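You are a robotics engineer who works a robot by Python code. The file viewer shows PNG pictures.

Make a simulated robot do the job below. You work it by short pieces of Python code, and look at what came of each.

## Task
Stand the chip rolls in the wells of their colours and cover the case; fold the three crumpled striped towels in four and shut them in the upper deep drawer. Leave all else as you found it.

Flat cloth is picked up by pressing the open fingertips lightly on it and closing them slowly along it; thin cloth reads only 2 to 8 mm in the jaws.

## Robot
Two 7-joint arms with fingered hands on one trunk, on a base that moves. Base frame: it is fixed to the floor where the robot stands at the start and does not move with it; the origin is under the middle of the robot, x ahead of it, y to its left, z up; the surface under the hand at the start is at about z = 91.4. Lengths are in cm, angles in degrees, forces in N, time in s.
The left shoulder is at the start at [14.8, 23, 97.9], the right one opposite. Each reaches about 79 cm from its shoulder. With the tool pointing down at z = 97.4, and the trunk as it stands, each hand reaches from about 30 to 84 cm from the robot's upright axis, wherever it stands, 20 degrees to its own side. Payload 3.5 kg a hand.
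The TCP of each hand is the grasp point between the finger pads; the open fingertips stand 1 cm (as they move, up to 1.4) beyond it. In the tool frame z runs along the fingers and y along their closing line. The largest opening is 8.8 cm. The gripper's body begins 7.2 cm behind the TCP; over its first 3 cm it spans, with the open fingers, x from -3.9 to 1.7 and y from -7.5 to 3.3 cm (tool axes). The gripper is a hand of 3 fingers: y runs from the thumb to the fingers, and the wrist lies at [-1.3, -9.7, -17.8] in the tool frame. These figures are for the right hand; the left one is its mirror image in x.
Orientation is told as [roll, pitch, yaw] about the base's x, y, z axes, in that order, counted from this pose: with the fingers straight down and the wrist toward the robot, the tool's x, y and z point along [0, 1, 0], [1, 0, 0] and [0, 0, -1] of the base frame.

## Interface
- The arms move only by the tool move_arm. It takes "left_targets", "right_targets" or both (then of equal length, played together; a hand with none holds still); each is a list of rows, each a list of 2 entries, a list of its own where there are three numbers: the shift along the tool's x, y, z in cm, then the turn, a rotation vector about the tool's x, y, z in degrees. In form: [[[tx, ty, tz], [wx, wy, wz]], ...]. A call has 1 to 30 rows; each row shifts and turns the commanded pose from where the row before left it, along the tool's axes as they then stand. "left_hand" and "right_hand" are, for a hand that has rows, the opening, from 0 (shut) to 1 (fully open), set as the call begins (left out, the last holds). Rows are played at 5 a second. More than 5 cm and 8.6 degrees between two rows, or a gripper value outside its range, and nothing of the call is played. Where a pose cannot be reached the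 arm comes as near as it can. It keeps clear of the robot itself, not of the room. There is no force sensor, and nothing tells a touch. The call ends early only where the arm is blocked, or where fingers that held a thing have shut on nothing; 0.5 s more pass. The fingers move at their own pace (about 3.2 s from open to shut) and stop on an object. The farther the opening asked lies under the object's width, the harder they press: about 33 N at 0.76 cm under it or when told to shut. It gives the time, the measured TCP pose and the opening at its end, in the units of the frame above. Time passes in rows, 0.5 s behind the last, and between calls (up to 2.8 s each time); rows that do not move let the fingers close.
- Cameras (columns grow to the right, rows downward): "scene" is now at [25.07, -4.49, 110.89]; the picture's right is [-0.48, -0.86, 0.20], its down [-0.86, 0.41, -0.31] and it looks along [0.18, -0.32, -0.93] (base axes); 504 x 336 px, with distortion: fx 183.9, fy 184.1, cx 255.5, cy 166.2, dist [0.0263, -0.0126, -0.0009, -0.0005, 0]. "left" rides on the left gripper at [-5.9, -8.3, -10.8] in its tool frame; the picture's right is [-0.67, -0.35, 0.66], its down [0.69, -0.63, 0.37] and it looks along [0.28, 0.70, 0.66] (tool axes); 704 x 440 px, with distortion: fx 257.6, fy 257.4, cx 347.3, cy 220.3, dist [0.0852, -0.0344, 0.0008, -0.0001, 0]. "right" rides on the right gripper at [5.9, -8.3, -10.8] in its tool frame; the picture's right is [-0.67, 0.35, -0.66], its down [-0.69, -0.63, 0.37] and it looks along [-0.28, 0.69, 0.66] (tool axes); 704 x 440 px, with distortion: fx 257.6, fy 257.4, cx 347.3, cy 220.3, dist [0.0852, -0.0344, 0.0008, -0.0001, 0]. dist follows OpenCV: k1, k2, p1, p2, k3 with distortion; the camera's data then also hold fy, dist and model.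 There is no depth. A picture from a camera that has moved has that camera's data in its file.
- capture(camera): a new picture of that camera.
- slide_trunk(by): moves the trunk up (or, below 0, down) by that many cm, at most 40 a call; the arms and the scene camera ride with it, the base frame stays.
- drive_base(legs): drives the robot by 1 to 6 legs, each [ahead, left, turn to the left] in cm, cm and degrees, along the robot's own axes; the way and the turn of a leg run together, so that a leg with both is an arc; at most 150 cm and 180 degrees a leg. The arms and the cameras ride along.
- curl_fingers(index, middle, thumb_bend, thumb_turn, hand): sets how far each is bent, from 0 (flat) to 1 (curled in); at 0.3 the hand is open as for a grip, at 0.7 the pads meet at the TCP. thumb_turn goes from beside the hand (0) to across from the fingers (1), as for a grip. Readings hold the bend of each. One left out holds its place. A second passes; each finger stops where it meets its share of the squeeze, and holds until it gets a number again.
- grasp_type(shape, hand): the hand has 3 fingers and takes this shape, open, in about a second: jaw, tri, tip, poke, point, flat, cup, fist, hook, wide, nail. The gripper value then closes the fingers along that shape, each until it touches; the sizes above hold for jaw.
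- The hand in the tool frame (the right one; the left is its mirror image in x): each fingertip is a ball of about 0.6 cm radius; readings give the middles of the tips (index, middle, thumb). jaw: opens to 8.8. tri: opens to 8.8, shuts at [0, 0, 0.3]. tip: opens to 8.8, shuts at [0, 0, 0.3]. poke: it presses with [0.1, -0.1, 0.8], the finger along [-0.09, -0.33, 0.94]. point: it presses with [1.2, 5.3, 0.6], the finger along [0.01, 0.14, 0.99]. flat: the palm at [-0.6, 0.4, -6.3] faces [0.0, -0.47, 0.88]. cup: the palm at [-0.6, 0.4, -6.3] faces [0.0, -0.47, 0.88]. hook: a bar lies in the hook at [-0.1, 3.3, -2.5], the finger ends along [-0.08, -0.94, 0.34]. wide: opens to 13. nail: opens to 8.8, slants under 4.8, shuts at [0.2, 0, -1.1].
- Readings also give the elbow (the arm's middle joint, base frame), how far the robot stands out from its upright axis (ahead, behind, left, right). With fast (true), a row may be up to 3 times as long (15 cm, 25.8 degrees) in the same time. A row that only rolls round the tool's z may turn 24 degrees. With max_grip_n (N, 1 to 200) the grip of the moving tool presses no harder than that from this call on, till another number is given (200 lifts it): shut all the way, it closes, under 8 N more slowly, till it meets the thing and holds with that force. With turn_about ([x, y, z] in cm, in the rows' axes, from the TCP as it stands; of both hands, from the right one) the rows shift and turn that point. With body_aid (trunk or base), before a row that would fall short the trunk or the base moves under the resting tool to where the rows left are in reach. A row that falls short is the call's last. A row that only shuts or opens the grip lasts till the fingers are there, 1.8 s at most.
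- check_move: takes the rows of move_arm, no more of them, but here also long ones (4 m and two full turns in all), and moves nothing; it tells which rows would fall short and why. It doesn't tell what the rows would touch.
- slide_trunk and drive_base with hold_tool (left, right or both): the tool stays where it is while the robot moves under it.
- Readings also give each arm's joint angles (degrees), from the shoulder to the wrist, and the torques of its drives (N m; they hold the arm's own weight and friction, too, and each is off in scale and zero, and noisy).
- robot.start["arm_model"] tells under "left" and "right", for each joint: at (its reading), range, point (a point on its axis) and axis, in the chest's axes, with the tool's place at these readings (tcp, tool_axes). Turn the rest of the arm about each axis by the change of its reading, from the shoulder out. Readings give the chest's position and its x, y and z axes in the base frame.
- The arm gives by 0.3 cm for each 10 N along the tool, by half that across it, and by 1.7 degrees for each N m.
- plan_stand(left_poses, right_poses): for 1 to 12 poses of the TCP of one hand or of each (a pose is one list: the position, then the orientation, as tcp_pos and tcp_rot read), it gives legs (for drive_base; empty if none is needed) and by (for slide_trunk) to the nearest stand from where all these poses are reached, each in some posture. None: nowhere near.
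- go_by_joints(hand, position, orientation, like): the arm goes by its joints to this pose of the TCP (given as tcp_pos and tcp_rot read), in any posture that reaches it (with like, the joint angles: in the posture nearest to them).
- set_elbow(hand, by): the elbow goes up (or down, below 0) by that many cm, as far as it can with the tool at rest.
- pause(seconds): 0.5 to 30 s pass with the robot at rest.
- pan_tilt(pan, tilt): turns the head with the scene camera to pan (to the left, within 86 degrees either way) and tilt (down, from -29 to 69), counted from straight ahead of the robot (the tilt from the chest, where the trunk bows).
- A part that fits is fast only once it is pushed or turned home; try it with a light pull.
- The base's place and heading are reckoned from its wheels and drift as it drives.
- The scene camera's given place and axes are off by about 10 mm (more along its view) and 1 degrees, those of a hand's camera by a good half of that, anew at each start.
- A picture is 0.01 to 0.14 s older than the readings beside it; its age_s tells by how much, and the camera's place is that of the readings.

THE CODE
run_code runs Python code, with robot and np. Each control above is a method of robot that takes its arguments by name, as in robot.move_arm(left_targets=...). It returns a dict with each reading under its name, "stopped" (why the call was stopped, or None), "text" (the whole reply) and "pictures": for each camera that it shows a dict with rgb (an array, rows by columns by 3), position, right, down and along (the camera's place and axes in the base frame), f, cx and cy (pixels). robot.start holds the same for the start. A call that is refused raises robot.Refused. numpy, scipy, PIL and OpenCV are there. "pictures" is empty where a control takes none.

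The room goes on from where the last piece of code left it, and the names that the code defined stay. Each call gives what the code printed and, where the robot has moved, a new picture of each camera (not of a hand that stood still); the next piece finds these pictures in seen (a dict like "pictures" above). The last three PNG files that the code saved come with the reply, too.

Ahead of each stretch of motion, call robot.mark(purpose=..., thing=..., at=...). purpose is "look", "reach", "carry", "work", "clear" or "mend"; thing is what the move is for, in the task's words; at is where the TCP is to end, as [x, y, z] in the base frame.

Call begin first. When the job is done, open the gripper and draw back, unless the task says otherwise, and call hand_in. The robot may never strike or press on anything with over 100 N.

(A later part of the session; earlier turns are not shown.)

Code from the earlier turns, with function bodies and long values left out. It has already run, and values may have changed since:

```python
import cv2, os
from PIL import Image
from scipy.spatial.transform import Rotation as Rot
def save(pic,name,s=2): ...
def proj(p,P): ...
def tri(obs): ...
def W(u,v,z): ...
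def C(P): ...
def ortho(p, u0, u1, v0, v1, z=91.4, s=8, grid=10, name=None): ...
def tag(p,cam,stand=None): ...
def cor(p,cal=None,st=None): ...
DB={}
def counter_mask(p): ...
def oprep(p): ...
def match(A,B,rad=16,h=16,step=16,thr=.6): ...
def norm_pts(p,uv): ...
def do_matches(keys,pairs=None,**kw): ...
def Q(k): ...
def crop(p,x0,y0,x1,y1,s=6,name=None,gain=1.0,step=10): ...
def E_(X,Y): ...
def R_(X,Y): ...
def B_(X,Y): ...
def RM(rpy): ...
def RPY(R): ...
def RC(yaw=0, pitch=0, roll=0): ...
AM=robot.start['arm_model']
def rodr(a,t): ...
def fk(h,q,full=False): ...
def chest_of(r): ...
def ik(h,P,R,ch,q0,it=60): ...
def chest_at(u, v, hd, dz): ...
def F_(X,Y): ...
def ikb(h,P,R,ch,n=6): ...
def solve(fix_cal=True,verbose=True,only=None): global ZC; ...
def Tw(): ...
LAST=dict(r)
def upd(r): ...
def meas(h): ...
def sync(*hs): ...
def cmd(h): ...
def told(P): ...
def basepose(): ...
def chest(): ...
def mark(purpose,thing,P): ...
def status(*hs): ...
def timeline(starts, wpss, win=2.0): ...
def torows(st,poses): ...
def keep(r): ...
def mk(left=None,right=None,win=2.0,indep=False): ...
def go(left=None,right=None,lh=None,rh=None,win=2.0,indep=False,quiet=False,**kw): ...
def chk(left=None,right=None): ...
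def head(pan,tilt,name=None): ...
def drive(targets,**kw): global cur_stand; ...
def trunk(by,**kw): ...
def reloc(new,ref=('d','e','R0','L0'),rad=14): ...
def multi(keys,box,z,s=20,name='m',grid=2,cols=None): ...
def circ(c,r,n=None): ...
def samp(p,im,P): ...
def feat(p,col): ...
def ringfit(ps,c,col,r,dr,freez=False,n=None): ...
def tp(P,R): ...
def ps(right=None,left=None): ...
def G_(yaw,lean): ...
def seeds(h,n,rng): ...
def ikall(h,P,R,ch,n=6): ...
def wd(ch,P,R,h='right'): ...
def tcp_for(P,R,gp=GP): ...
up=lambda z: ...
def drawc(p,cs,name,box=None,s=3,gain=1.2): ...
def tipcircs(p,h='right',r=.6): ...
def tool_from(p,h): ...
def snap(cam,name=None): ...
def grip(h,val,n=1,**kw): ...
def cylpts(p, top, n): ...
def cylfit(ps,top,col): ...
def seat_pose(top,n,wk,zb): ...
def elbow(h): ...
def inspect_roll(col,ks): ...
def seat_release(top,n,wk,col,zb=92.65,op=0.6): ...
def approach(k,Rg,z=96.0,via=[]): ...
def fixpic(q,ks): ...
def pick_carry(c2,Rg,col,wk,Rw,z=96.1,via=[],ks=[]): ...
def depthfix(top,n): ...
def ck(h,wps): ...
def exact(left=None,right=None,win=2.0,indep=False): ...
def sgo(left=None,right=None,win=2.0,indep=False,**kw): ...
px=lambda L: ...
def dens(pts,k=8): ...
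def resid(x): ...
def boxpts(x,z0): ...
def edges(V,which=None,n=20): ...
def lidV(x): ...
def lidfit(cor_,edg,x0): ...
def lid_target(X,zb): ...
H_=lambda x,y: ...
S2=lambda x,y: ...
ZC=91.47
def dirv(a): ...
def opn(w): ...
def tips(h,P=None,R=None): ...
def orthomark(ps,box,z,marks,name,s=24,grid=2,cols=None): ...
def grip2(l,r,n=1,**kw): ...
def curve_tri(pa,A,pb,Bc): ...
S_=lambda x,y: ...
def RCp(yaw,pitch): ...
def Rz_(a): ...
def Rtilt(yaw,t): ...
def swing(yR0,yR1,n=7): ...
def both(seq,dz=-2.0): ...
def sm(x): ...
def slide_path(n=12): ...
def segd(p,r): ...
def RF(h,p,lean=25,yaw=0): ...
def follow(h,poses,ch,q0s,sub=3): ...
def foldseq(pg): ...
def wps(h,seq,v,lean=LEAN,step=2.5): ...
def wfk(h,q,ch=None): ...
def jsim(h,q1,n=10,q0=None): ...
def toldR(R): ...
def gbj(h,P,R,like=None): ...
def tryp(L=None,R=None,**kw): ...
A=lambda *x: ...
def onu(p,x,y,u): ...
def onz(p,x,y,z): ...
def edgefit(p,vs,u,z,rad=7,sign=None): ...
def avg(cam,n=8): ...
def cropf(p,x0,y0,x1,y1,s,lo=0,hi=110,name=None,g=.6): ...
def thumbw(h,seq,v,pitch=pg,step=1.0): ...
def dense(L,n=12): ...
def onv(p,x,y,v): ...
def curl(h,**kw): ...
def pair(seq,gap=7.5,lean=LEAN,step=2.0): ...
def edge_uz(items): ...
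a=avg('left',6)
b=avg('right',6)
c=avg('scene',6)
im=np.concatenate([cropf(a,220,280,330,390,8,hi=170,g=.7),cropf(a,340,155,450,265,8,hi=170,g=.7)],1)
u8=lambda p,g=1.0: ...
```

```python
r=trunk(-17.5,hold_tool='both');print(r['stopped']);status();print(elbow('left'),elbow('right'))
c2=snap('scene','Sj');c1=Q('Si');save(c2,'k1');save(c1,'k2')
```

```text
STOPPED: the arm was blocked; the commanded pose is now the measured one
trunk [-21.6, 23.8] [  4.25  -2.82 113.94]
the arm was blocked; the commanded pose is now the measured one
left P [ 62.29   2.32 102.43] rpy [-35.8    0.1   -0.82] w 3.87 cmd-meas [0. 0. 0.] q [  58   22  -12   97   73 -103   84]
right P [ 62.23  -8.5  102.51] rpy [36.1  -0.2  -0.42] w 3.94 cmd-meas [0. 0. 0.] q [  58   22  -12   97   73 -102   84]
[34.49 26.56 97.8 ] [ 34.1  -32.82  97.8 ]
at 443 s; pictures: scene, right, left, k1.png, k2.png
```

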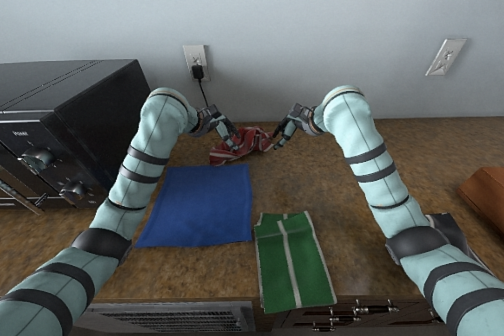

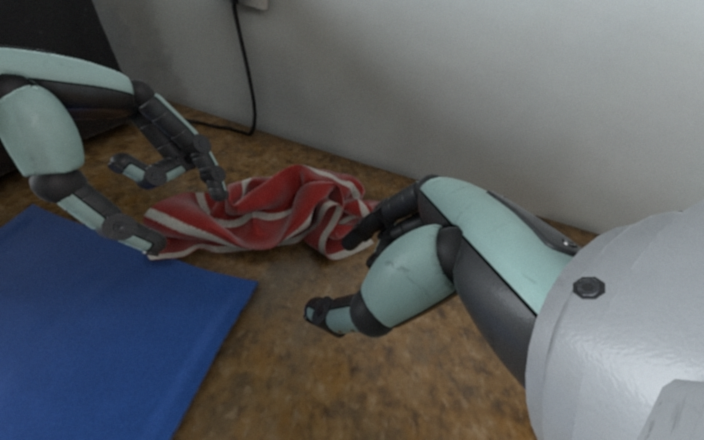

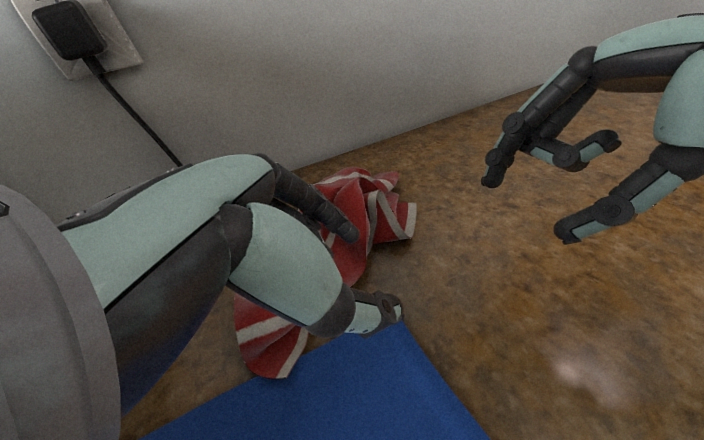

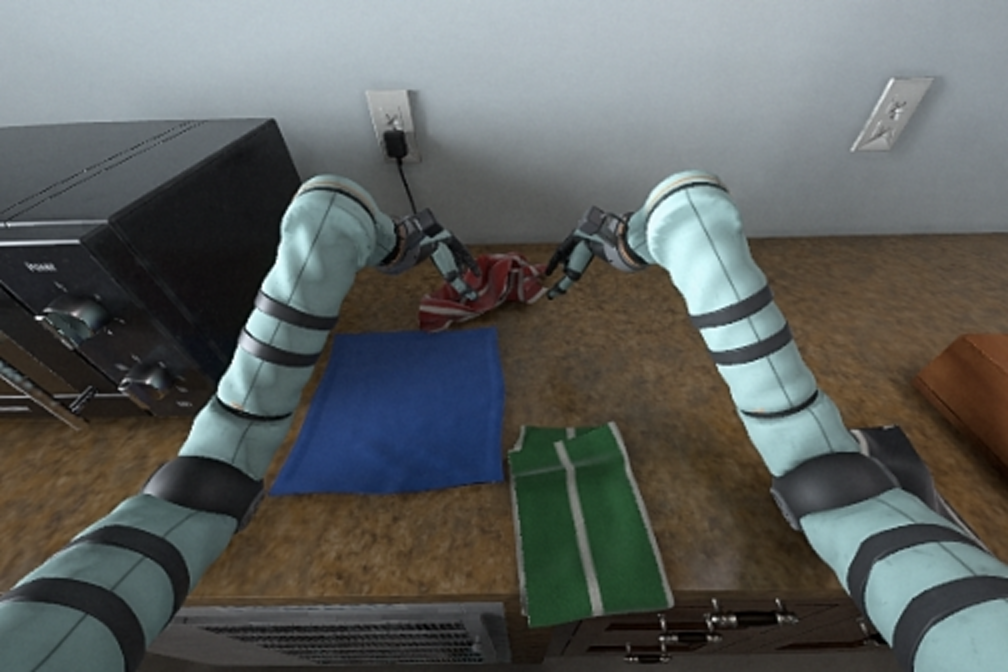

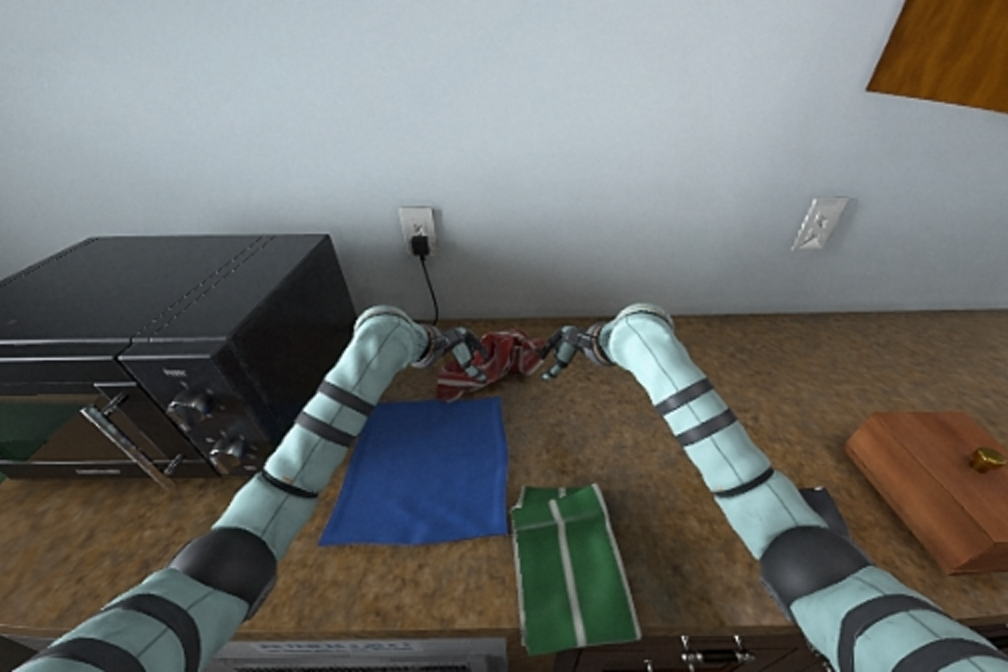

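```python
print(LAST['left_joint torques'],LAST['right_joint torques'])
mark('mend','elbows touching the counter',meas('right')[0])
for h in('right','left'):
    r=upd(robot.set_elbow(hand=h,by=16.0));sync();print(h,r['stopped'],elbow(h))
status();print(LAST['left_joint torques'],LAST['right_joint torques'])
c2=snap('scene','Sj');multi(['Sj','Sh'],(20,52,-54,2),ZC+.6,s=14,name='k1')
print('microwave top front right',tri([(c1,108,178),(Q('Sj'),42,121)]),'top back right',tri([(c1,164.5,117),(Q('Sj'),137,59.5)]))
```

```text
[11.41, 4.25, 2.74, 3.73, 0.01, 0.29, 0.04] [19.26, 5.45, 2.23, 4.73, -0.01, 0.31, 0.02]
right None [ 35.03 -42.95 113.3 ]
left None [ 35.46  37.05 114.2 ]
left P [ 62.28   2.36 102.41] rpy [-35.8    0.1   -0.72] w 3.87 cmd-meas [0. 0. 0.] q [ 83  56 -62  98  83 -57  94]
right P [ 62.2   -8.52 102.49] rpy [36.   -0.3  -0.52] w 3.94 cmd-meas [0. 0. 0.] q [ 81  55 -60  99  81 -59  95]
[12.42, 5.08, 6.41, -0.08, -0.16, 0.23, -0.01] [20.01, 5.9, 4.37, 0.0, -0.13, 0.32, -0.02]
microwave top front right (array([ 46.91,  31.48, 118.11]), [0.14814064569294036, 0.14814064569292393]) top back right (array([ 82.28,  32.19, 118.15]), [0.09142434806627825, 0.09142434806626762])
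at 446 s; pictures: scene, k1.png
```

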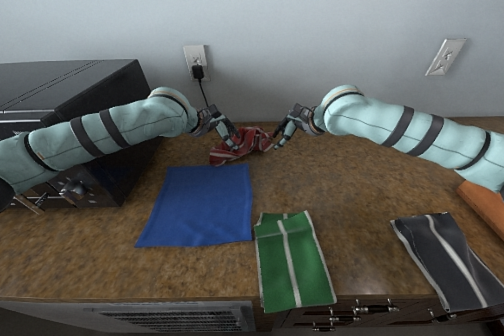

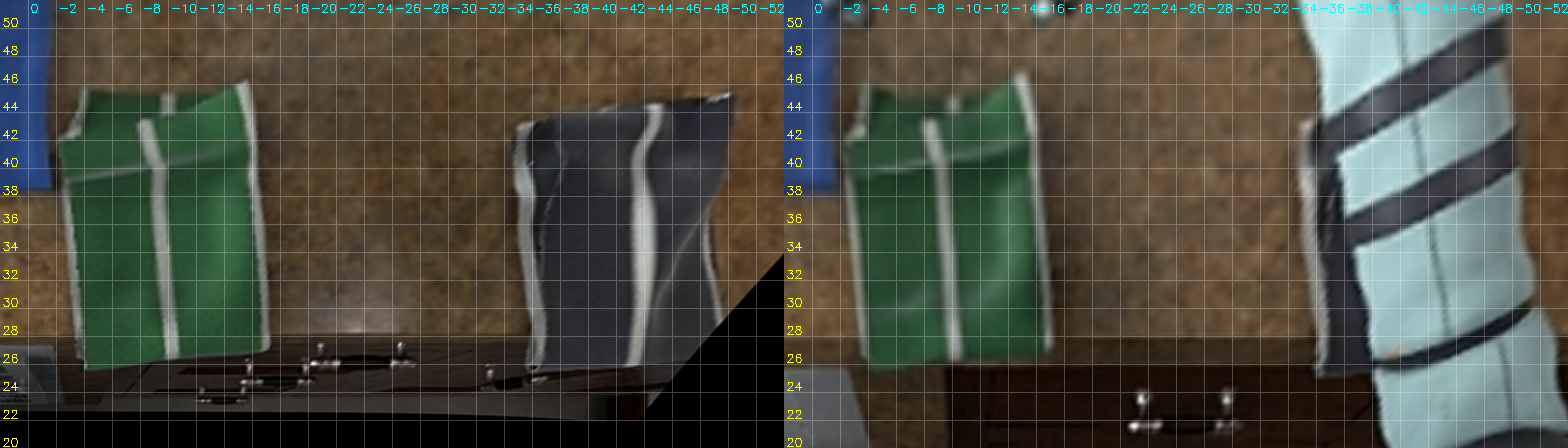

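```python
def pose_from_tips(th,ix,lean,z):
    th=A(*th,0);ix=A(*ix,0);d=ix-th;yaw=np.degrees(np.arctan2(d[1],d[0]));R=G_(yaw,lean)
    return (th+ix)/2+up(z)-R@A(0,0,.3),R,np.linalg.norm(d),yaw
PL,RL,dl,yl=pose_from_tips((63.8,11.4),(65.5,7.95),14,92.1);PR,RR,dr,yr=pose_from_tips((72.2,-6.05),(75.0,-8.25),20,92.1)
print(PL,dl,yl,PR,dr,yr)
Lw=[(PL+A(-2.5,-1,7),G_(-45,0),3.0),(PL+A(-.6,-.2,3.2),RL,2.0)]
Rw=[(PR+A(-4,-2.5,8),G_(-28,25),3.0),(PR+A(-.8,-1,4.5),RR,2.0)]
tryp(Lw,Rw);tryp(Lw+[(PL,RL,2)],Rw+[(PR,RR,2)])
def armsim(h,ws):
    q=np.array(LAST[h+'_joint angles'],float);P0,R0=meas(h);ch=chest()
    for P,R,*_ in ws:
        for s in np.linspace(0,1,7)[1:]:
            q,er=ik(h,P0*(1-s)+P*s,R0@Rot.from_rotvec(s*Rot.from_matrix(R0.T@R).as_rotvec()).as_matrix(),ch,q)
        P0,R0=P,R;_,_,Ps=wfk(h,q);print(h,np.round(q),'elbow',np.round(Ps[3],1),'wrist',np.round(Ps[5],1),round(er,2))
armsim('left',Lw+[(PL,RL)]);armsim('right',Rw+[(PR,RR)])
```

```text
[64.58  9.64 92.39] 3.846101922726439 -63.76806006684334 [73.54 -7.23 92.38] 3.560898762952969 -38.157226587369095
13 13 every row is in reach
15 15 every row is in reach
left [ 85.  55. -63.  88. 104. -68.  25.] elbow [ 35.8  36.6 114.8] wrist [ 56.1  16.4 117.2] 0.0
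left [ 79.  52. -61.  85.  99. -63.  -2.] elbow [ 35.8  36.2 111.9] wrist [ 56.9  16.8 113.2] 0.02
left [ 76.  50. -62.  82.  97. -60.  -6.] elbow [ 35.8  35.8 110.1] wrist [ 57.6  17.  110. ] 0.01
right [ 91.  41. -69.  79.  75. -81. 123.] elbow [ 38.8 -35.1 114.8] wrist [ 56.9 -12.8 116. ] 0.0
right [ 93.  27. -72.  59.  74. -86. 126.] elbow [ 40.  -28.  113.8] wrist [ 60.6  -8.  113.2] 0.0
right [ 91.  22. -74.  51.  70. -79. 124.] elbow [ 39.9 -25.8 111.5] wrist [ 61.4  -7.  108.7] 0.02
at 446 s; pictures: scene
```

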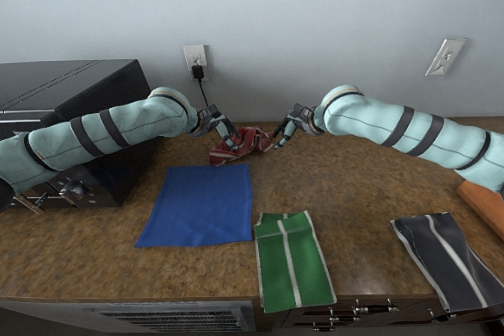

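```python
mark('reach','red striped towel, two corners',PL)
r=upd(robot.set_elbow(hand='left',by=15.0));sync();print(r['stopped'],elbow('left'));status('left')
armsim('left',Lw+[(PL,RL)]);tryp(Lw+[(PL,RL,2)],Rw+[(PR,RR,2)])
```

```text
None [ 34.38  32.25 129.4 ]
left P [ 62.35   2.37 102.43] rpy [-35.9    0.2   -0.72] w 3.87 cmd-meas [0. 0. 0.] q [ 122   55 -120   98   83  -17  102]
left [ 109.   58. -101.   88.  119.  -43.   14.] elbow [ 35.2  34.8 124.3] wrist [ 56.1  16.4 117.2] 0.0
left [101.  56. -97.  85. 113. -39. -11.] elbow [ 36.1  35.  120.8] wrist [ 56.9  16.8 113.2] 0.03
left [ 98.  54. -97.  83. 112. -36. -13.] elbow [ 36.6  34.6 118.9] wrist [ 57.6  17.  110. ] 0.01
15 15 every row is in reach
at 447 s; pictures: scene
```

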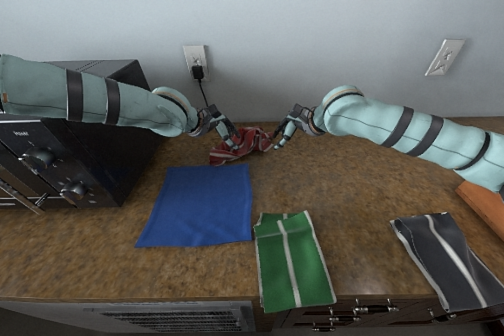

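```python
import inspect
print(status() if 'status' in globals() else None)
for n in ['PL','PR','Lw','Rw','vl','vr']:
    print(n, globals().get(n))
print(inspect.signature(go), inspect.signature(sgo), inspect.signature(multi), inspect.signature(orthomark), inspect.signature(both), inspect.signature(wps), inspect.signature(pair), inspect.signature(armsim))
```

```text
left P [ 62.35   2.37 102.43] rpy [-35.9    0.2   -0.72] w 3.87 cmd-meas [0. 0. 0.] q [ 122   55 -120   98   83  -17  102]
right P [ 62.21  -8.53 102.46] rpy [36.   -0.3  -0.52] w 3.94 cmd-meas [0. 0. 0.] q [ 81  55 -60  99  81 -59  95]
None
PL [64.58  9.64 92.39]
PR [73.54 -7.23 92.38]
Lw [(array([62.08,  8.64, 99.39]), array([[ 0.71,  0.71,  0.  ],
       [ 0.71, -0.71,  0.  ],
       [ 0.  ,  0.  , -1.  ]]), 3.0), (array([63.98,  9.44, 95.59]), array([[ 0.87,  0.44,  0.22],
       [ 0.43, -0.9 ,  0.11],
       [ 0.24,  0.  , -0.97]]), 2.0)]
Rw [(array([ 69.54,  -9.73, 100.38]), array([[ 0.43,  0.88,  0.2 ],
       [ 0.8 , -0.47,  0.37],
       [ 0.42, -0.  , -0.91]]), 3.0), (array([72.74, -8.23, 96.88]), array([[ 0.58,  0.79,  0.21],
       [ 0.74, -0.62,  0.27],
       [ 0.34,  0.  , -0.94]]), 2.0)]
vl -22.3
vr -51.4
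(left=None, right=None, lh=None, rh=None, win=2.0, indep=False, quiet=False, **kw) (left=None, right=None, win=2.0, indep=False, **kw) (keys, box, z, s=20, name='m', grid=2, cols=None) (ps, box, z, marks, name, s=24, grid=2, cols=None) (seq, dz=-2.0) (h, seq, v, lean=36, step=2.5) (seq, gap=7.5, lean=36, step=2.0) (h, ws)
at 447 s; pictures: none, as the robot has not moved
```

```python
pS=avg('scene',4);pL=avg('left',4);pR=avg('right',4)
def u8_(p): 
    q=dict(p);q['rgb']=np.clip(p['rgb'],0,255).astype(np.uint8);return q
Image.fromarray(u8_(pS)['rgb']).resize((1008,672),Image.LANCZOS).save('s.png')
Image.fromarray(np.concatenate([u8_(pL)['rgb'],u8_(pR)['rgb']],0)).save('h.png')
orthomark([u8_(pS),u8_(pL),u8_(pR)],(54,86,-18,20),92.3,[(63.8,11.4),(65.5,7.95),(72.2,-6.05),(75,-8.25)],'o',s=14)
```

```text
at 447 s; pictures: s.png, h.png, o.png
```

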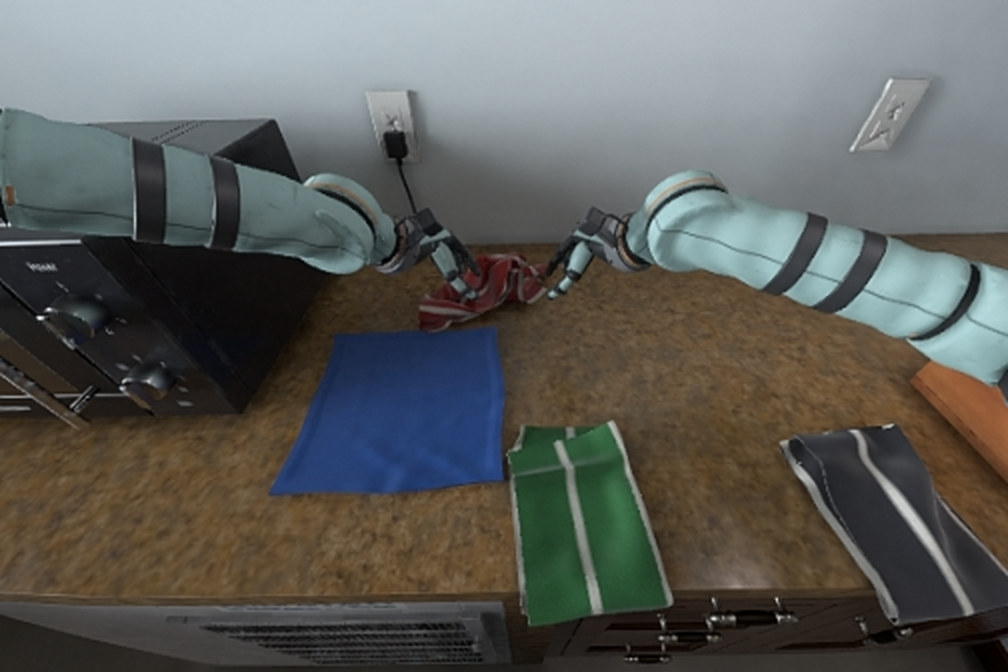

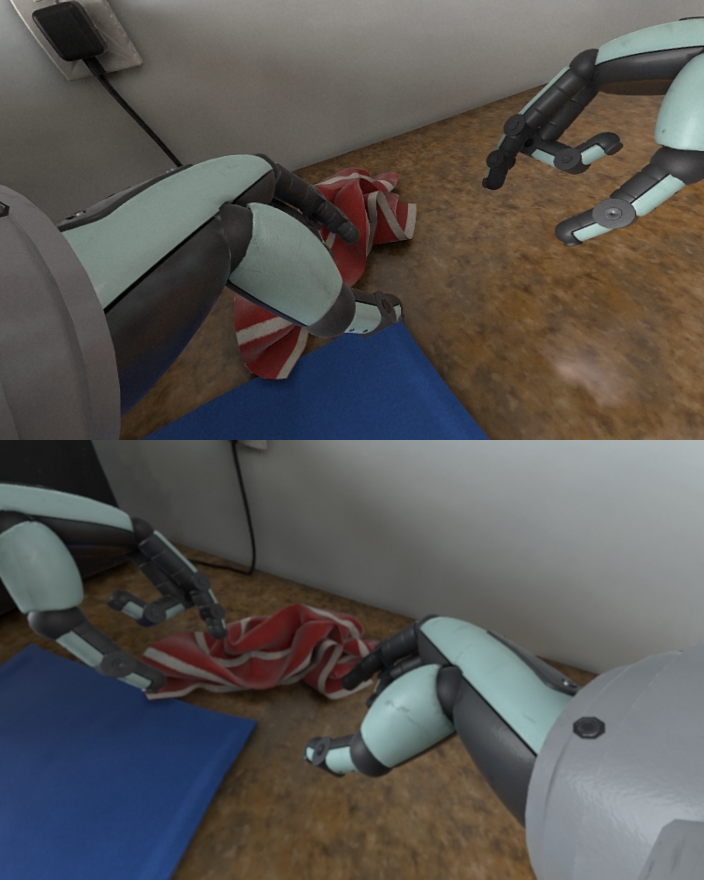

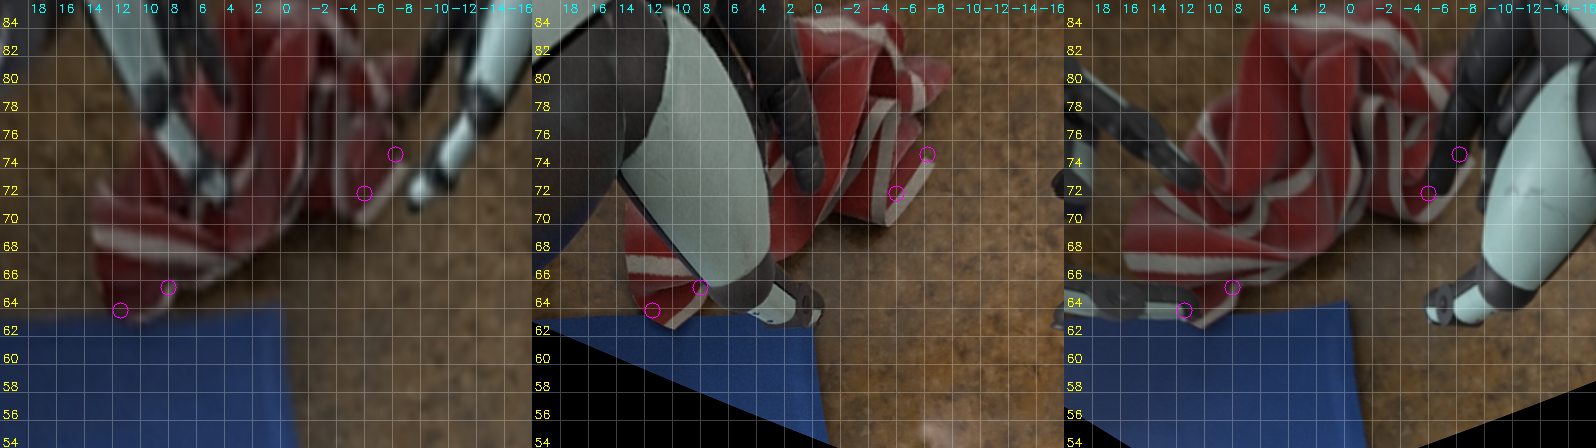

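```python
armsim('left',Lw+[(PL,RL)]);armsim('right',Rw+[(PR,RR)])
print(elbow('left'),elbow('right'),chest())
print(RL,RR)
```

```text
left [ 109.   58. -101.   88.  119.  -43.   14.] elbow [ 35.2  34.8 124.3] wrist [ 56.1  16.4 117.2] 0.0
left [101.  56. -97.  85. 113. -39. -11.] elbow [ 36.1  35.  120.8] wrist [ 56.9  16.8 113.2] 0.03
left [ 98.  54. -97.  83. 112. -36. -13.] elbow [ 36.6  34.5 118.9] wrist [ 57.6  17.  110. ] 0.01
right [ 91.  41. -69.  79.  75. -81. 123.] elbow [ 38.7 -35.1 114.8] wrist [ 56.9 -12.8 116. ] 0.0
right [ 93.  27. -72.  59.  74. -86. 126.] elbow [ 40.  -28.  113.8] wrist [ 60.6  -8.  113.2] 0.0
right [ 91.  22. -74.  51.  70. -79. 124.] elbow [ 39.9 -25.8 111.5] wrist [ 61.4  -7.  108.7] 0.02
[ 34.38  32.25 129.4 ] [ 35.03 -42.95 113.3 ] (array([  4.18,  -2.84, 113.95]), array([[ 0.99,  0.  ,  0.15],
       [-0.  ,  1.  , -0.  ],
       [-0.15,  0.  ,  0.99]]))
[[ 0.87  0.44  0.22]
 [ 0.43 -0.9   0.11]
 [ 0.24  0.   -0.97]] [[ 0.58  0.79  0.21]
 [ 0.74 -0.62  0.27]
 [ 0.34  0.   -0.94]]
at 447 s; pictures: none, as the robot has not moved
```

```python
print(AM['left']['range']);print(AM['right']['range'])
def mwdist(Ps):
    # distance from upper arm and forearm axis to the microwave box
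    lo=A(46.9,31.5,91);hi=A(85,85,118)
    best=99
    for a,b in[(Ps[1],Ps[3]),(Ps[3],Ps[5])]:
        for s in np.linspace(0,1,30):
            X=a*(1-s)+b*s;best=min(best,np.linalg.norm(X-np.clip(X,lo,hi)))
    return best
rng=np.random.default_rng(0);lo,hi=np.array(AM['left']['range']).T
q0=np.array(LAST['left_joint angles'],float)
sols=[]
for i in range(150):
    q,er=ik('left',PL,RL,chest(),np.clip(np.array([98,54,-97,83,112,-36,-13])+rng.normal(0,25,7),lo+3,hi-3))
    if er<.2: sols.append(q)
out=[]
for q in sols:
    _,_,Ps=wfk('left',q);out.append((round(Ps[3][2]),np.round(q),np.round(Ps[3],1),round(mwdist(Ps),1)))
out.sort(key=lambda x:x[0]);last=None
for o in out:
    if o[0]!=last:print(o)
    last=o[0]
```

```text
[[-66.0, 170.0], [-23.0, 147.0], [-147.0, 147.0], [2.0, 144.0], [-164.0, 164.0], [-164.0, 164.0], [-172.0, 172.0]]
[[-66.0, 170.0], [-23.0, 147.0], [-147.0, 147.0], [2.0, 144.0], [-164.0, 164.0], [-164.0, 164.0], [-172.0, 172.0]]
(103, array([ 64.,  40., -37.,  82.,  89., -79.,  -5.]), array([ 35. ,  33.6, 103.4]), np.float64(5.4))
(105, array([ 66.,  43., -42.,  82.,  90., -75.,  -5.]), array([ 35.2,  34.2, 104.7]), np.float64(5.0))
(106, array([ 69.,  45., -48.,  82.,  92., -70.,  -5.]), array([ 35.4,  35. , 106.4]), np.float64(4.6))
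(108, array([ 71.,  47., -52.,  82.,  94., -67.,  -5.]), array([ 35.5,  35.3, 107.5]), np.float64(4.4))
(109, array([ 75.,  50., -59.,  82.,  96., -62.,  -5.]), array([ 35.8,  35.7, 109.5]), np.float64(4.1))
(110, array([ 76.,  50., -60.,  82.,  96., -61.,  -5.]), array([ 35.8,  35.7, 109.8]), np.float64(4.1))
(111, array([ 77.,  51., -64.,  82.,  98., -59.,  -6.]), array([ 35.9,  35.8, 110.7]), np.float64(4.0))
(112, array([ 81.,  52., -70.,  82., 100., -54.,  -7.]), array([ 36.1,  35.9, 112.2]), np.float64(3.9))
(113, array([ 82.,  52., -71.,  83., 100., -54.,  -7.]), array([ 36.1,  35.9, 112.5]), np.float64(3.9))
(114, array([ 84.,  53., -75.,  83., 102., -50.,  -7.]), array([ 36.2,  35.8, 113.7]), np.float64(3.8))
(115, array([ 88.,  54., -81.,  83., 104., -46.,  -9.]), array([ 36.3,  35.6, 115.2]), np.float64(3.9))
(116, array([ 91.,  54., -86.,  83., 106., -43., -10.]), array([ 36.4,  35.4, 116.4]), np.float64(4.0))
(117, array([ 93.,  54., -89.,  83., 108., -41., -11.]), array([ 36.5,  35.2, 117.2]), np.float64(4.0))
(118, array([ 94.,  54., -91.,  83., 109., -40., -11.]), array([ 36.5,  35. , 117.7]), np.float64(4.1))
(119, array([ 97.,  54., -96.,  83., 112., -36., -13.]), array([ 36.6,  34.6, 118.9]), np.float64(4.3))
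(120, array([ 101.,   53., -103.,   83.,  115.,  -33.,  -16.]), array([ 36.7,  33.9, 120.2]), np.float64(4.5))
(121, array([ 104.,   53., -107.,   83.,  119.,  -30.,  -18.]), array([ 36.8,  33.4, 121.2]), np.float64(4.8))
(122, array([ 107.,   52., -111.,   82.,  123.,  -27.,  -22.]), array([ 36.9,  32.8, 122.2]), np.float64(5.1))
(123, array([ 110.,   50., -117.,   82.,  131.,  -23.,  -28.]), array([ 37. ,  31.8, 123.5]), np.float64(5.7))
(124, array([ 112.,   50., -120.,   82.,  135.,  -22.,  -31.]), array([ 37. ,  31.3, 124. ]), np.float64(6.0))
(125, array([ 115.,   48., -126.,   82.,  146.,  -19.,  -40.]), array([ 37. ,  30.2, 125.1]), np.float64(6.8))
(126, array([ 116.,   47., -128.,   82.,  150.,  -18.,  -44.]), array([ 37.1,  29.8, 125.5]), np.float64(7.1))
(128, array([ 123.,   40., -144.,   82.,   17.,   16.,   83.]), array([ 37.1,  25.6, 128.2]), np.float64(9.9))
at 447 s; pictures: none, as the robot has not moved
```

```python
ch0=chest()
for dv in[-7,-9,-11,-13]:
  for du in [0,1]:
    ch=(ch0[0]+A(du,dv,0),ch0[1])
    print(dv,du,'wd',round(wd(ch,PL,RL,'left'),1),round(wd(ch,PR,RR,'right'),1))
    for h,ws,Pf,Rf in[('left',Lw,PL,RL),('right',Rw,PR,RR)]:
        q=np.array(LAST[h+'_joint angles'],float);P0,R0=meas(h)
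        # tool held during the drive
        for s in np.linspace(0,1,6): q,er=ik(h,P0,R0,(ch0[0]+s*A(du,dv,0),ch0[1]),q)
        for P,R,*_ in ws+[(Pf,Rf)]:
            for s in np.linspace(0,1,7)[1:]:
                q,er=ik(h,P0*(1-s)+P*s,R0@Rot.from_rotvec(s*Rot.from_matrix(R0.T@R).as_rotvec()).as_matrix(),ch,q)
            P0,R0=P,R
        _,_,Ps=wfk(h,q,ch);print('  ',h,np.round(q),np.round(Ps[3],1),round(er,2),round(mwdist(Ps),1))
```

```text
-7 0 wd 48.9 58.9
   left [ 91.  62. -90.  83. 118. -40. -25.] [ 34.1  31.8 117.7] 0.01 6.6
   right [ 96.   6. -74.  30.  70. -75. 119.] [ 38.4 -24.  111.7] 0.01 38.5
-7 1 wd 47.9 58.1
   left [ 93.  64. -93.  86. 117. -38. -24.] [ 34.7  32.2 118.4] 0.01 6.2
   right [ 95.   9. -75.  38.  70. -79. 125.] [ 40.  -25.9 111.7] 0.0 38.5
-9 0 wd 49.1 59.8
   left [ 90.  64. -89.  82. 121. -42. -29.] [ 33.4  30.7 117.3] 0.01 7.3
   right [ 99.  -5. -74.  11.  72. -69. 110.] [ 36.2 -20.7 111.9] 0.13 38.6
-9 1 wd 48.1 59.0
   left [ 91.  66. -91.  85. 120. -40. -28.] [ 33.9  31.2 118. ] 0.01 7.0
   right [ 96.   3. -75.  29.  71. -76. 121.] [ 39.  -24.7 111.8] 0.01 38.5
-11 0 wd 49.4 60.8
   left [ 88.  66. -87.  81. 123. -43. -33.] [ 32.7  29.6 117. ] 0.01 8.1
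   right [100. -10. -78.   5.  76. -65. 108.] [ 34.8 -20.4 111.7] 1.02 38.6
-11 1 wd 48.4 59.9
   left [ 89.  68. -89.  85. 122. -41. -31.] [ 33.2  30.1 117.7] 0.01 7.7
   right [ 99.  -7. -75.  11.  72. -70. 113.] [ 36.7 -21.7 111.9] 0.22 38.6
-13 0 wd 49.8 61.8
   left [ 86.  68. -85.  80. 126. -45. -36.] [ 32.   28.4 116.7] 0.01 8.9
   right [100. -11. -76.   5.  72. -66. 110.] [ 34.5 -22.  111.7] 1.93 39.8
-13 1 wd 48.8 61.0
   left [ 87.  69. -87.  83. 125. -43. -35.] [ 32.5  28.9 117.4] 0.01 8.6
   right [100. -11. -77.   5.  74. -67. 111.] [ 35.3 -21.7 111.7] 1.23 39.3
at 447 s; pictures: none, as the robot has not moved
```

```python
DB['red0']=snap('scene','red0') and DB['red0']
mark('reach','red striped towel',PL)
drive([(2.9,-7.8,-0.2)],hold_tool='both')
snap('scene','rs1');reloc(['rs1'],ref=('d','g','p','r','Sg','red0'));sync()
status('left','right');print(elbow('left'),elbow('right'),chest()[0])
armsim('left',Lw+[(PL,RL)]);armsim('right',Rw+[(PR,RR)])
print(exact(Lw,Rw))
```

```text
[[1.0118620527787061, -5.02462995189357, 0.017620816202224165]] -> [ 3.42 -7.94 -0.42]
{8: array([ -0.39,   0.24, -17.29])}
{('rs1', 'd'): (69, 0.08), ('rs1', 'g'): (61, 0.07), ('rs1', 'p'): (72, 0.03), ('rs1', 'r'): (62, 0.05), ('rs1', 'Sg'): (70, 0.03), ('rs1', 'red0'): (83, 0.09)}
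base [ 3.35 -7.92 -0.39]
left P [ 62.37   2.34 102.4 ] rpy [-35.8    0.3   -0.79] w 3.87 cmd-meas [0. 0. 0.] q [ 124   63 -123  102   90  -14   89]
right P [ 62.24  -8.52 102.4 ] rpy [36.   -0.3  -0.49] w 3.94 cmd-meas [0. 0. 0.] q [ 84  48 -61  98  77 -63 104]
[ 33.16  30.64 129.6 ] [ 37.86 -44.76 113.  ] [  5.21  -7.84 113.9 ]
left [ 107.   66. -101.   92.  122.  -43.    8.] elbow [ 34.   33.3 124. ] wrist [ 56.1  16.4 117.2] 0.0
left [ 99.  64. -95.  89. 117. -40. -17.] elbow [ 34.8  33.5 120.7] wrist [ 56.9  16.8 113.2] 0.03
left [ 95.  62. -95.  86. 115. -37. -20.] elbow [ 35.5  33.1 118.9] wrist [ 57.5  17.  110. ] 0.01
right [ 93.  34. -69.  77.  74. -85. 128.] elbow [ 40.6 -36.5 114.9] wrist [ 56.9 -12.8 116. ] 0.0
right [ 96.  20. -73.  54.  74. -88. 129.] elbow [ 41.  -28.9 113.9] wrist [ 60.6  -8.  113.2] 0.0
right [ 93.  14. -75.  45.  70. -80. 127.] elbow [ 40.5 -26.5 111.6] wrist [ 61.4  -7.  108.7] 0.02
True
at 449 s; pictures: scene
```

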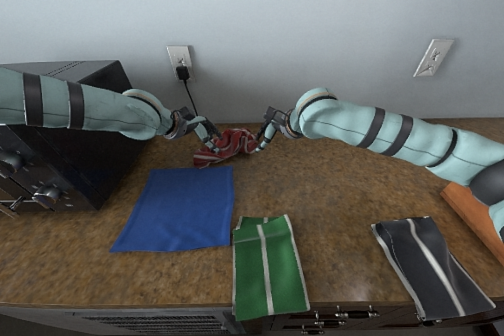

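```python
go(left=Lw[:1],right=Rw[:1],lh=opn(2.7),rh=opn(2.45))
print(elbow('left'),elbow('right'));print(mwdist(wfk('left',LAST['left_joint angles'])[2]))
armsim('left',Lw[1:]+[(PL,RL)])
```

```text
left P [61.97  8.61 99.33] rpy [ -0.3    0.   -45.09] w 2.55 cmd-meas [0.11 0.03 0.06] q [106  67 -98  93 120 -44  10]
right P [ 69.45  -9.74 100.45] rpy [ 24.8    0.2  -28.09] w 2.62 cmd-meas [ 0.09  0.01 -0.07] q [ 93  35 -69  78  75 -86 129]
[ 33.7   33.72 123.9 ] [ 40.55 -36.8  115.  ]
6.9958332185355605
left [ 98.  64. -93.  89. 115. -41. -16.] elbow [ 34.8  33.7 120.3] wrist [ 56.9  16.8 113.2] 0.03
left [ 94.  61. -93.  86. 114. -38. -19.] elbow [ 35.5  33.3 118.4] wrist [ 57.6  17.  110. ] 0.01
at 452 s; pictures: scene, right, left
```

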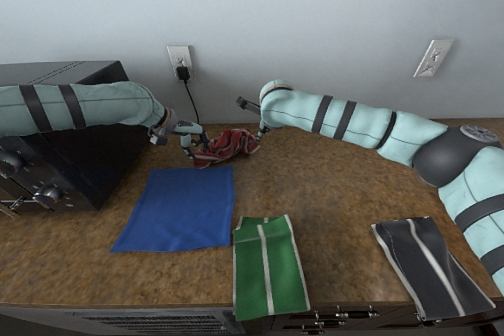

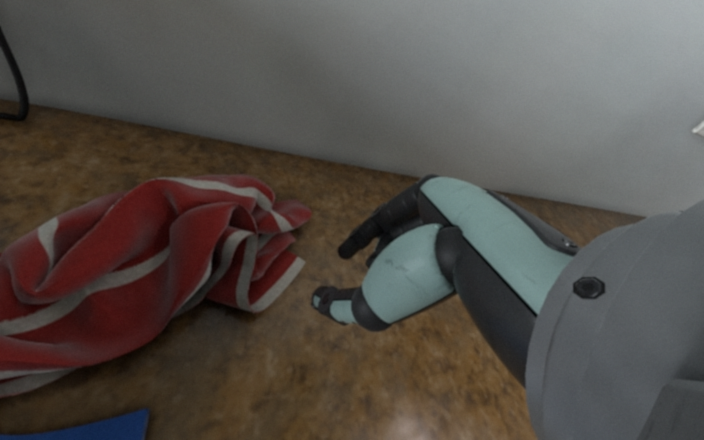

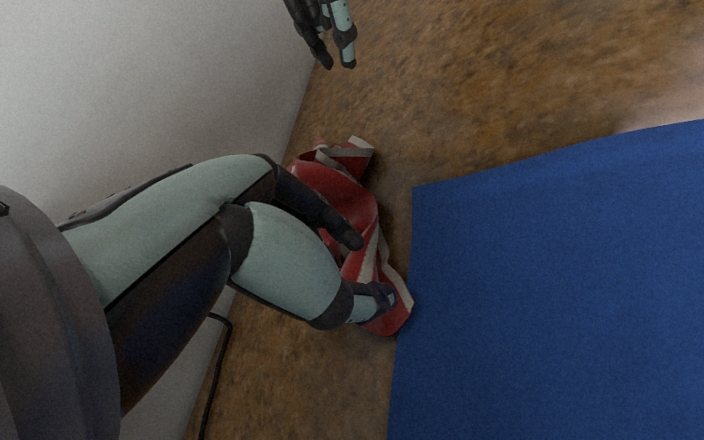

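```python
pS=avg('scene',6);im=cv2.resize(np.clip(pS['rgb']*1.5,0,255).astype(np.uint8),None,fx=4,fy=4,interpolation=cv2.INTER_CUBIC)
def line(im,p,a,b,c=(255,0,255),s=4):
    X=np.linspace(a,b,20);uv=(proj(p,X)+.5)*s
    for i in range(19):
        if uv[i,0]>-1e3 and uv[i+1,0]>-1e3: cv2.line(im,tuple(uv[i].astype(int)),tuple(uv[i+1].astype(int)),c,1)
line(im,pS,A(46.9,31.5,91.5),A(46.9,31.5,118));line(im,pS,A(46.9,31.5,118),A(85,31.5,118));line(im,pS,A(46.9,31.5,91.5),A(85,31.5,91.5))
_,_,Ps=wfk('left',LAST['left_joint angles']);line(im,pS,Ps[3],Ps[5],(0,255,0))
d=(Ps[5]-Ps[3]);d/=np.linalg.norm(d);c=np.array(pS['position']);n=np.cross(d,Ps[3]-c);n/=np.linalg.norm(n)
for r in[-4.5,4.5]: line(im,pS,Ps[3]+n*r,Ps[5]+n*r,(255,255,0))
Image.fromarray(im[150:950,:900]).save('o.png');print(c)
```

```text
[ 20.82  -8.26 133.15]
at 452 s; pictures: o.png
```

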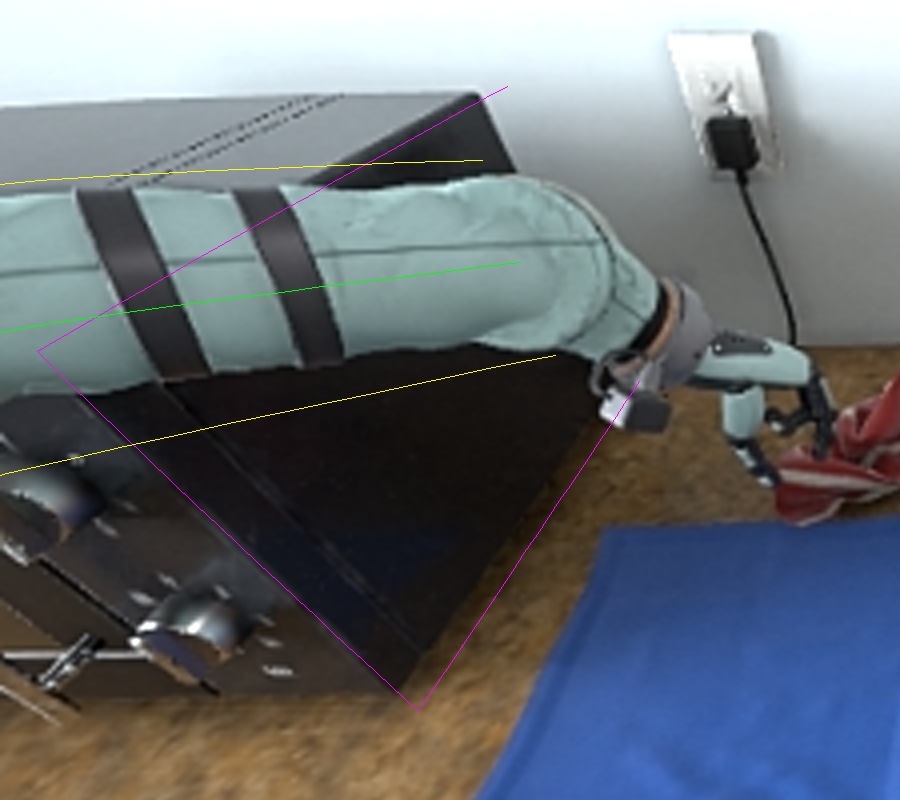

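```python
pL=avg('left',8);pR=avg('right',8);DB['rl2']=snap('left','rl2') and DB['rl2'];snap('right','rr2')
mkL=[(63.8,11.4),(65.5,7.95)];mkR=[(72.2,-6.05),(75,-8.25)]
def br(p,g=1.6):
    q=dict(p);q['rgb']=np.clip(p['rgb']*g,0,255).astype(np.uint8);return q
orthomark([br(pL),br(pR)],(58,72,2,16),92.2,mkL,'o1',s=45,grid=1)
orthomark([br(pL),br(pR)],(68,82,-13,1),91.7,mkR,'o2',s=45,grid=1)
a=cv2.resize(br(pR)['rgb'][160:340,170:370],None,fx=4,fy=4,interpolation=cv2.INTER_CUBIC);b=cv2.resize(br(pL)['rgb'][180:360,270:470],None,fx=4,fy=4,interpolation=cv2.INTER_CUBIC)
Image.fromarray(np.concatenate([b,a],1)).save('o3.png')
```

```text
at 452 s; pictures: o1.png, o2.png, o3.png
```

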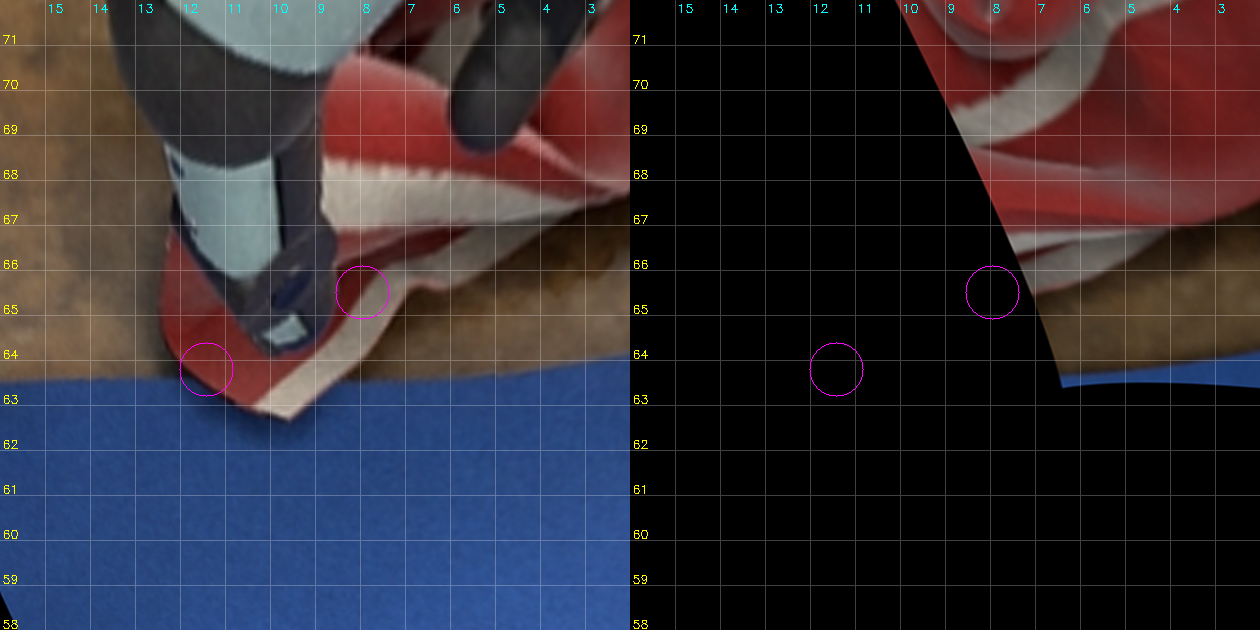

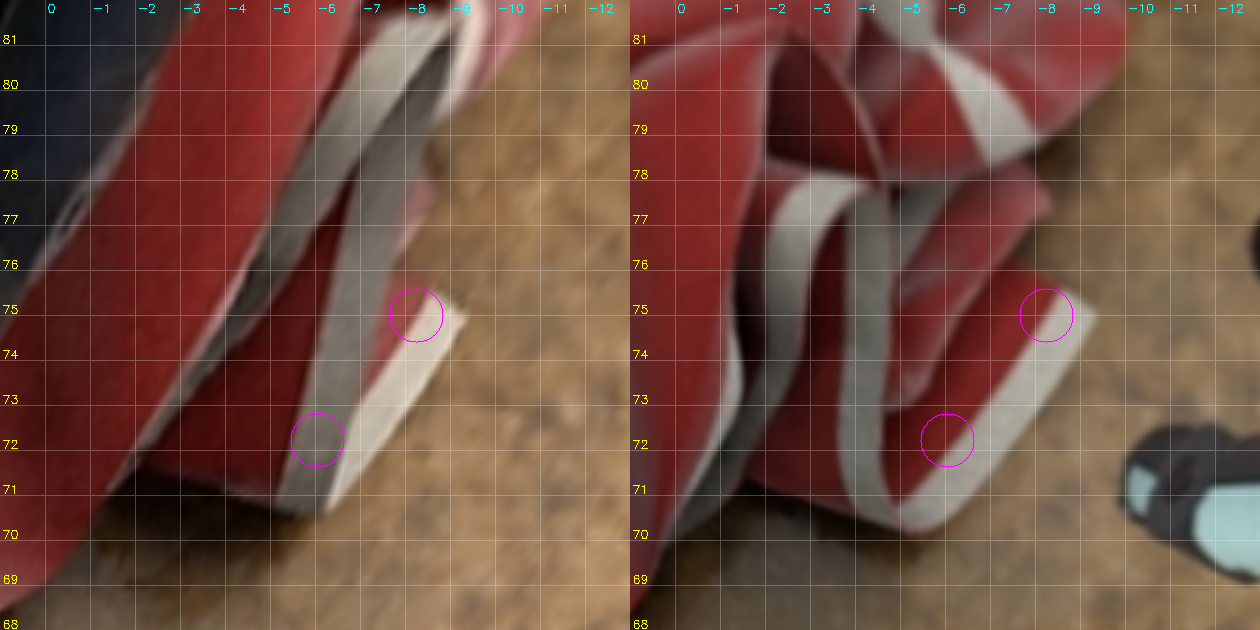

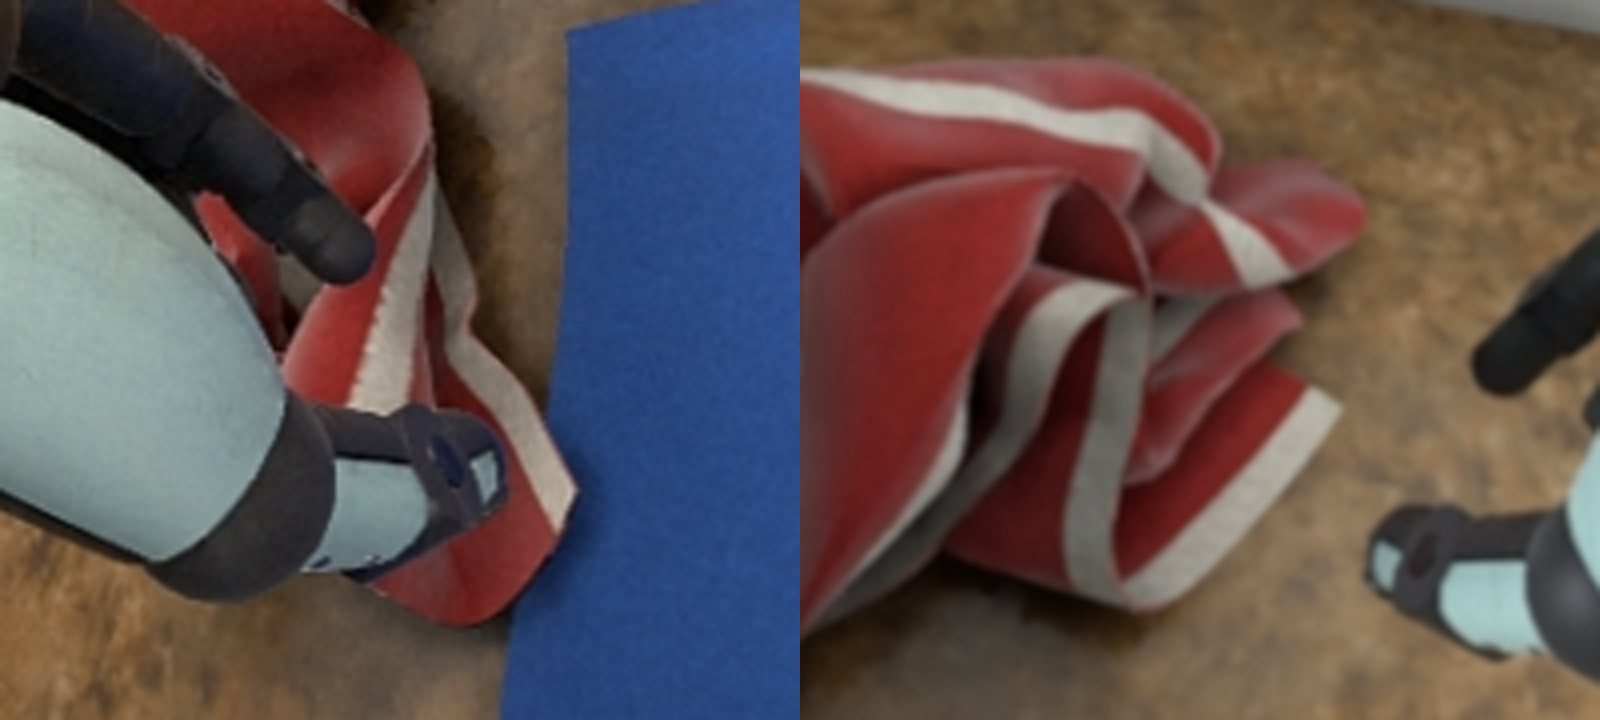

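```python
r=upd(robot.set_elbow(hand='left',by=3.0));sync('left');print(r['stopped'],elbow('left'),LAST['left_joint angles'])
PL=PL+A(.15,0,0)
Lw[1]=(Lw[1][0]+A(.15,0,0),Lw[1][1],2.0)
go(left=Lw[1:],right=Rw[1:])
print(elbow('left'),elbow('right'));print(mwdist(wfk('left',LAST['left_joint angles'])[2]))
armsim('left',[(PL,RL)])
print(tips('left'),tips('right'));print(tips('left',PL,RL),tips('right',PR,RR))
```

```text
None [ 33.57  32.3  126.7 ] [115.0, 64.9, -111.8, 92.7, 127.8, -36.9, 2.8]
left P [64.09  9.46 95.66] rpy [ 14.4   -0.2  -63.69] w 2.55 cmd-meas [ 0.04 -0.02 -0.07] q [ 107   64 -106   91  121  -33  -21]
right P [72.71 -8.23 96.94] rpy [ 20.1    0.2  -38.29] w 2.62 cmd-meas [ 0.02 -0.   -0.06] q [ 95  21 -71  56  74 -90 131]
[ 34.6  32.6 123.4] [ 41.03 -29.52 113.9 ]
6.312346915644648
left [ 102.   60. -105.   86.  122.  -31.  -25.] elbow [ 35.9  32.1 120.9] wrist [ 57.7  17.  110. ] 0.01
[[64.93  7.86 95.39]
 [63.61  9.58 99.71]
 [63.26 11.29 95.33]] [[ 74.11  -9.22  96.6 ]
 [ 71.21  -9.71 100.27]
 [ 71.26  -7.08  96.73]]
[[65.57  8.04 92.11]
 [64.29  9.76 96.45]
 [63.9  11.47 92.07]] [[74.94 -8.22 92.04]
 [72.04 -8.7  95.71]
 [72.08 -6.09 92.17]]
at 455 s; pictures: scene, right, left
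```

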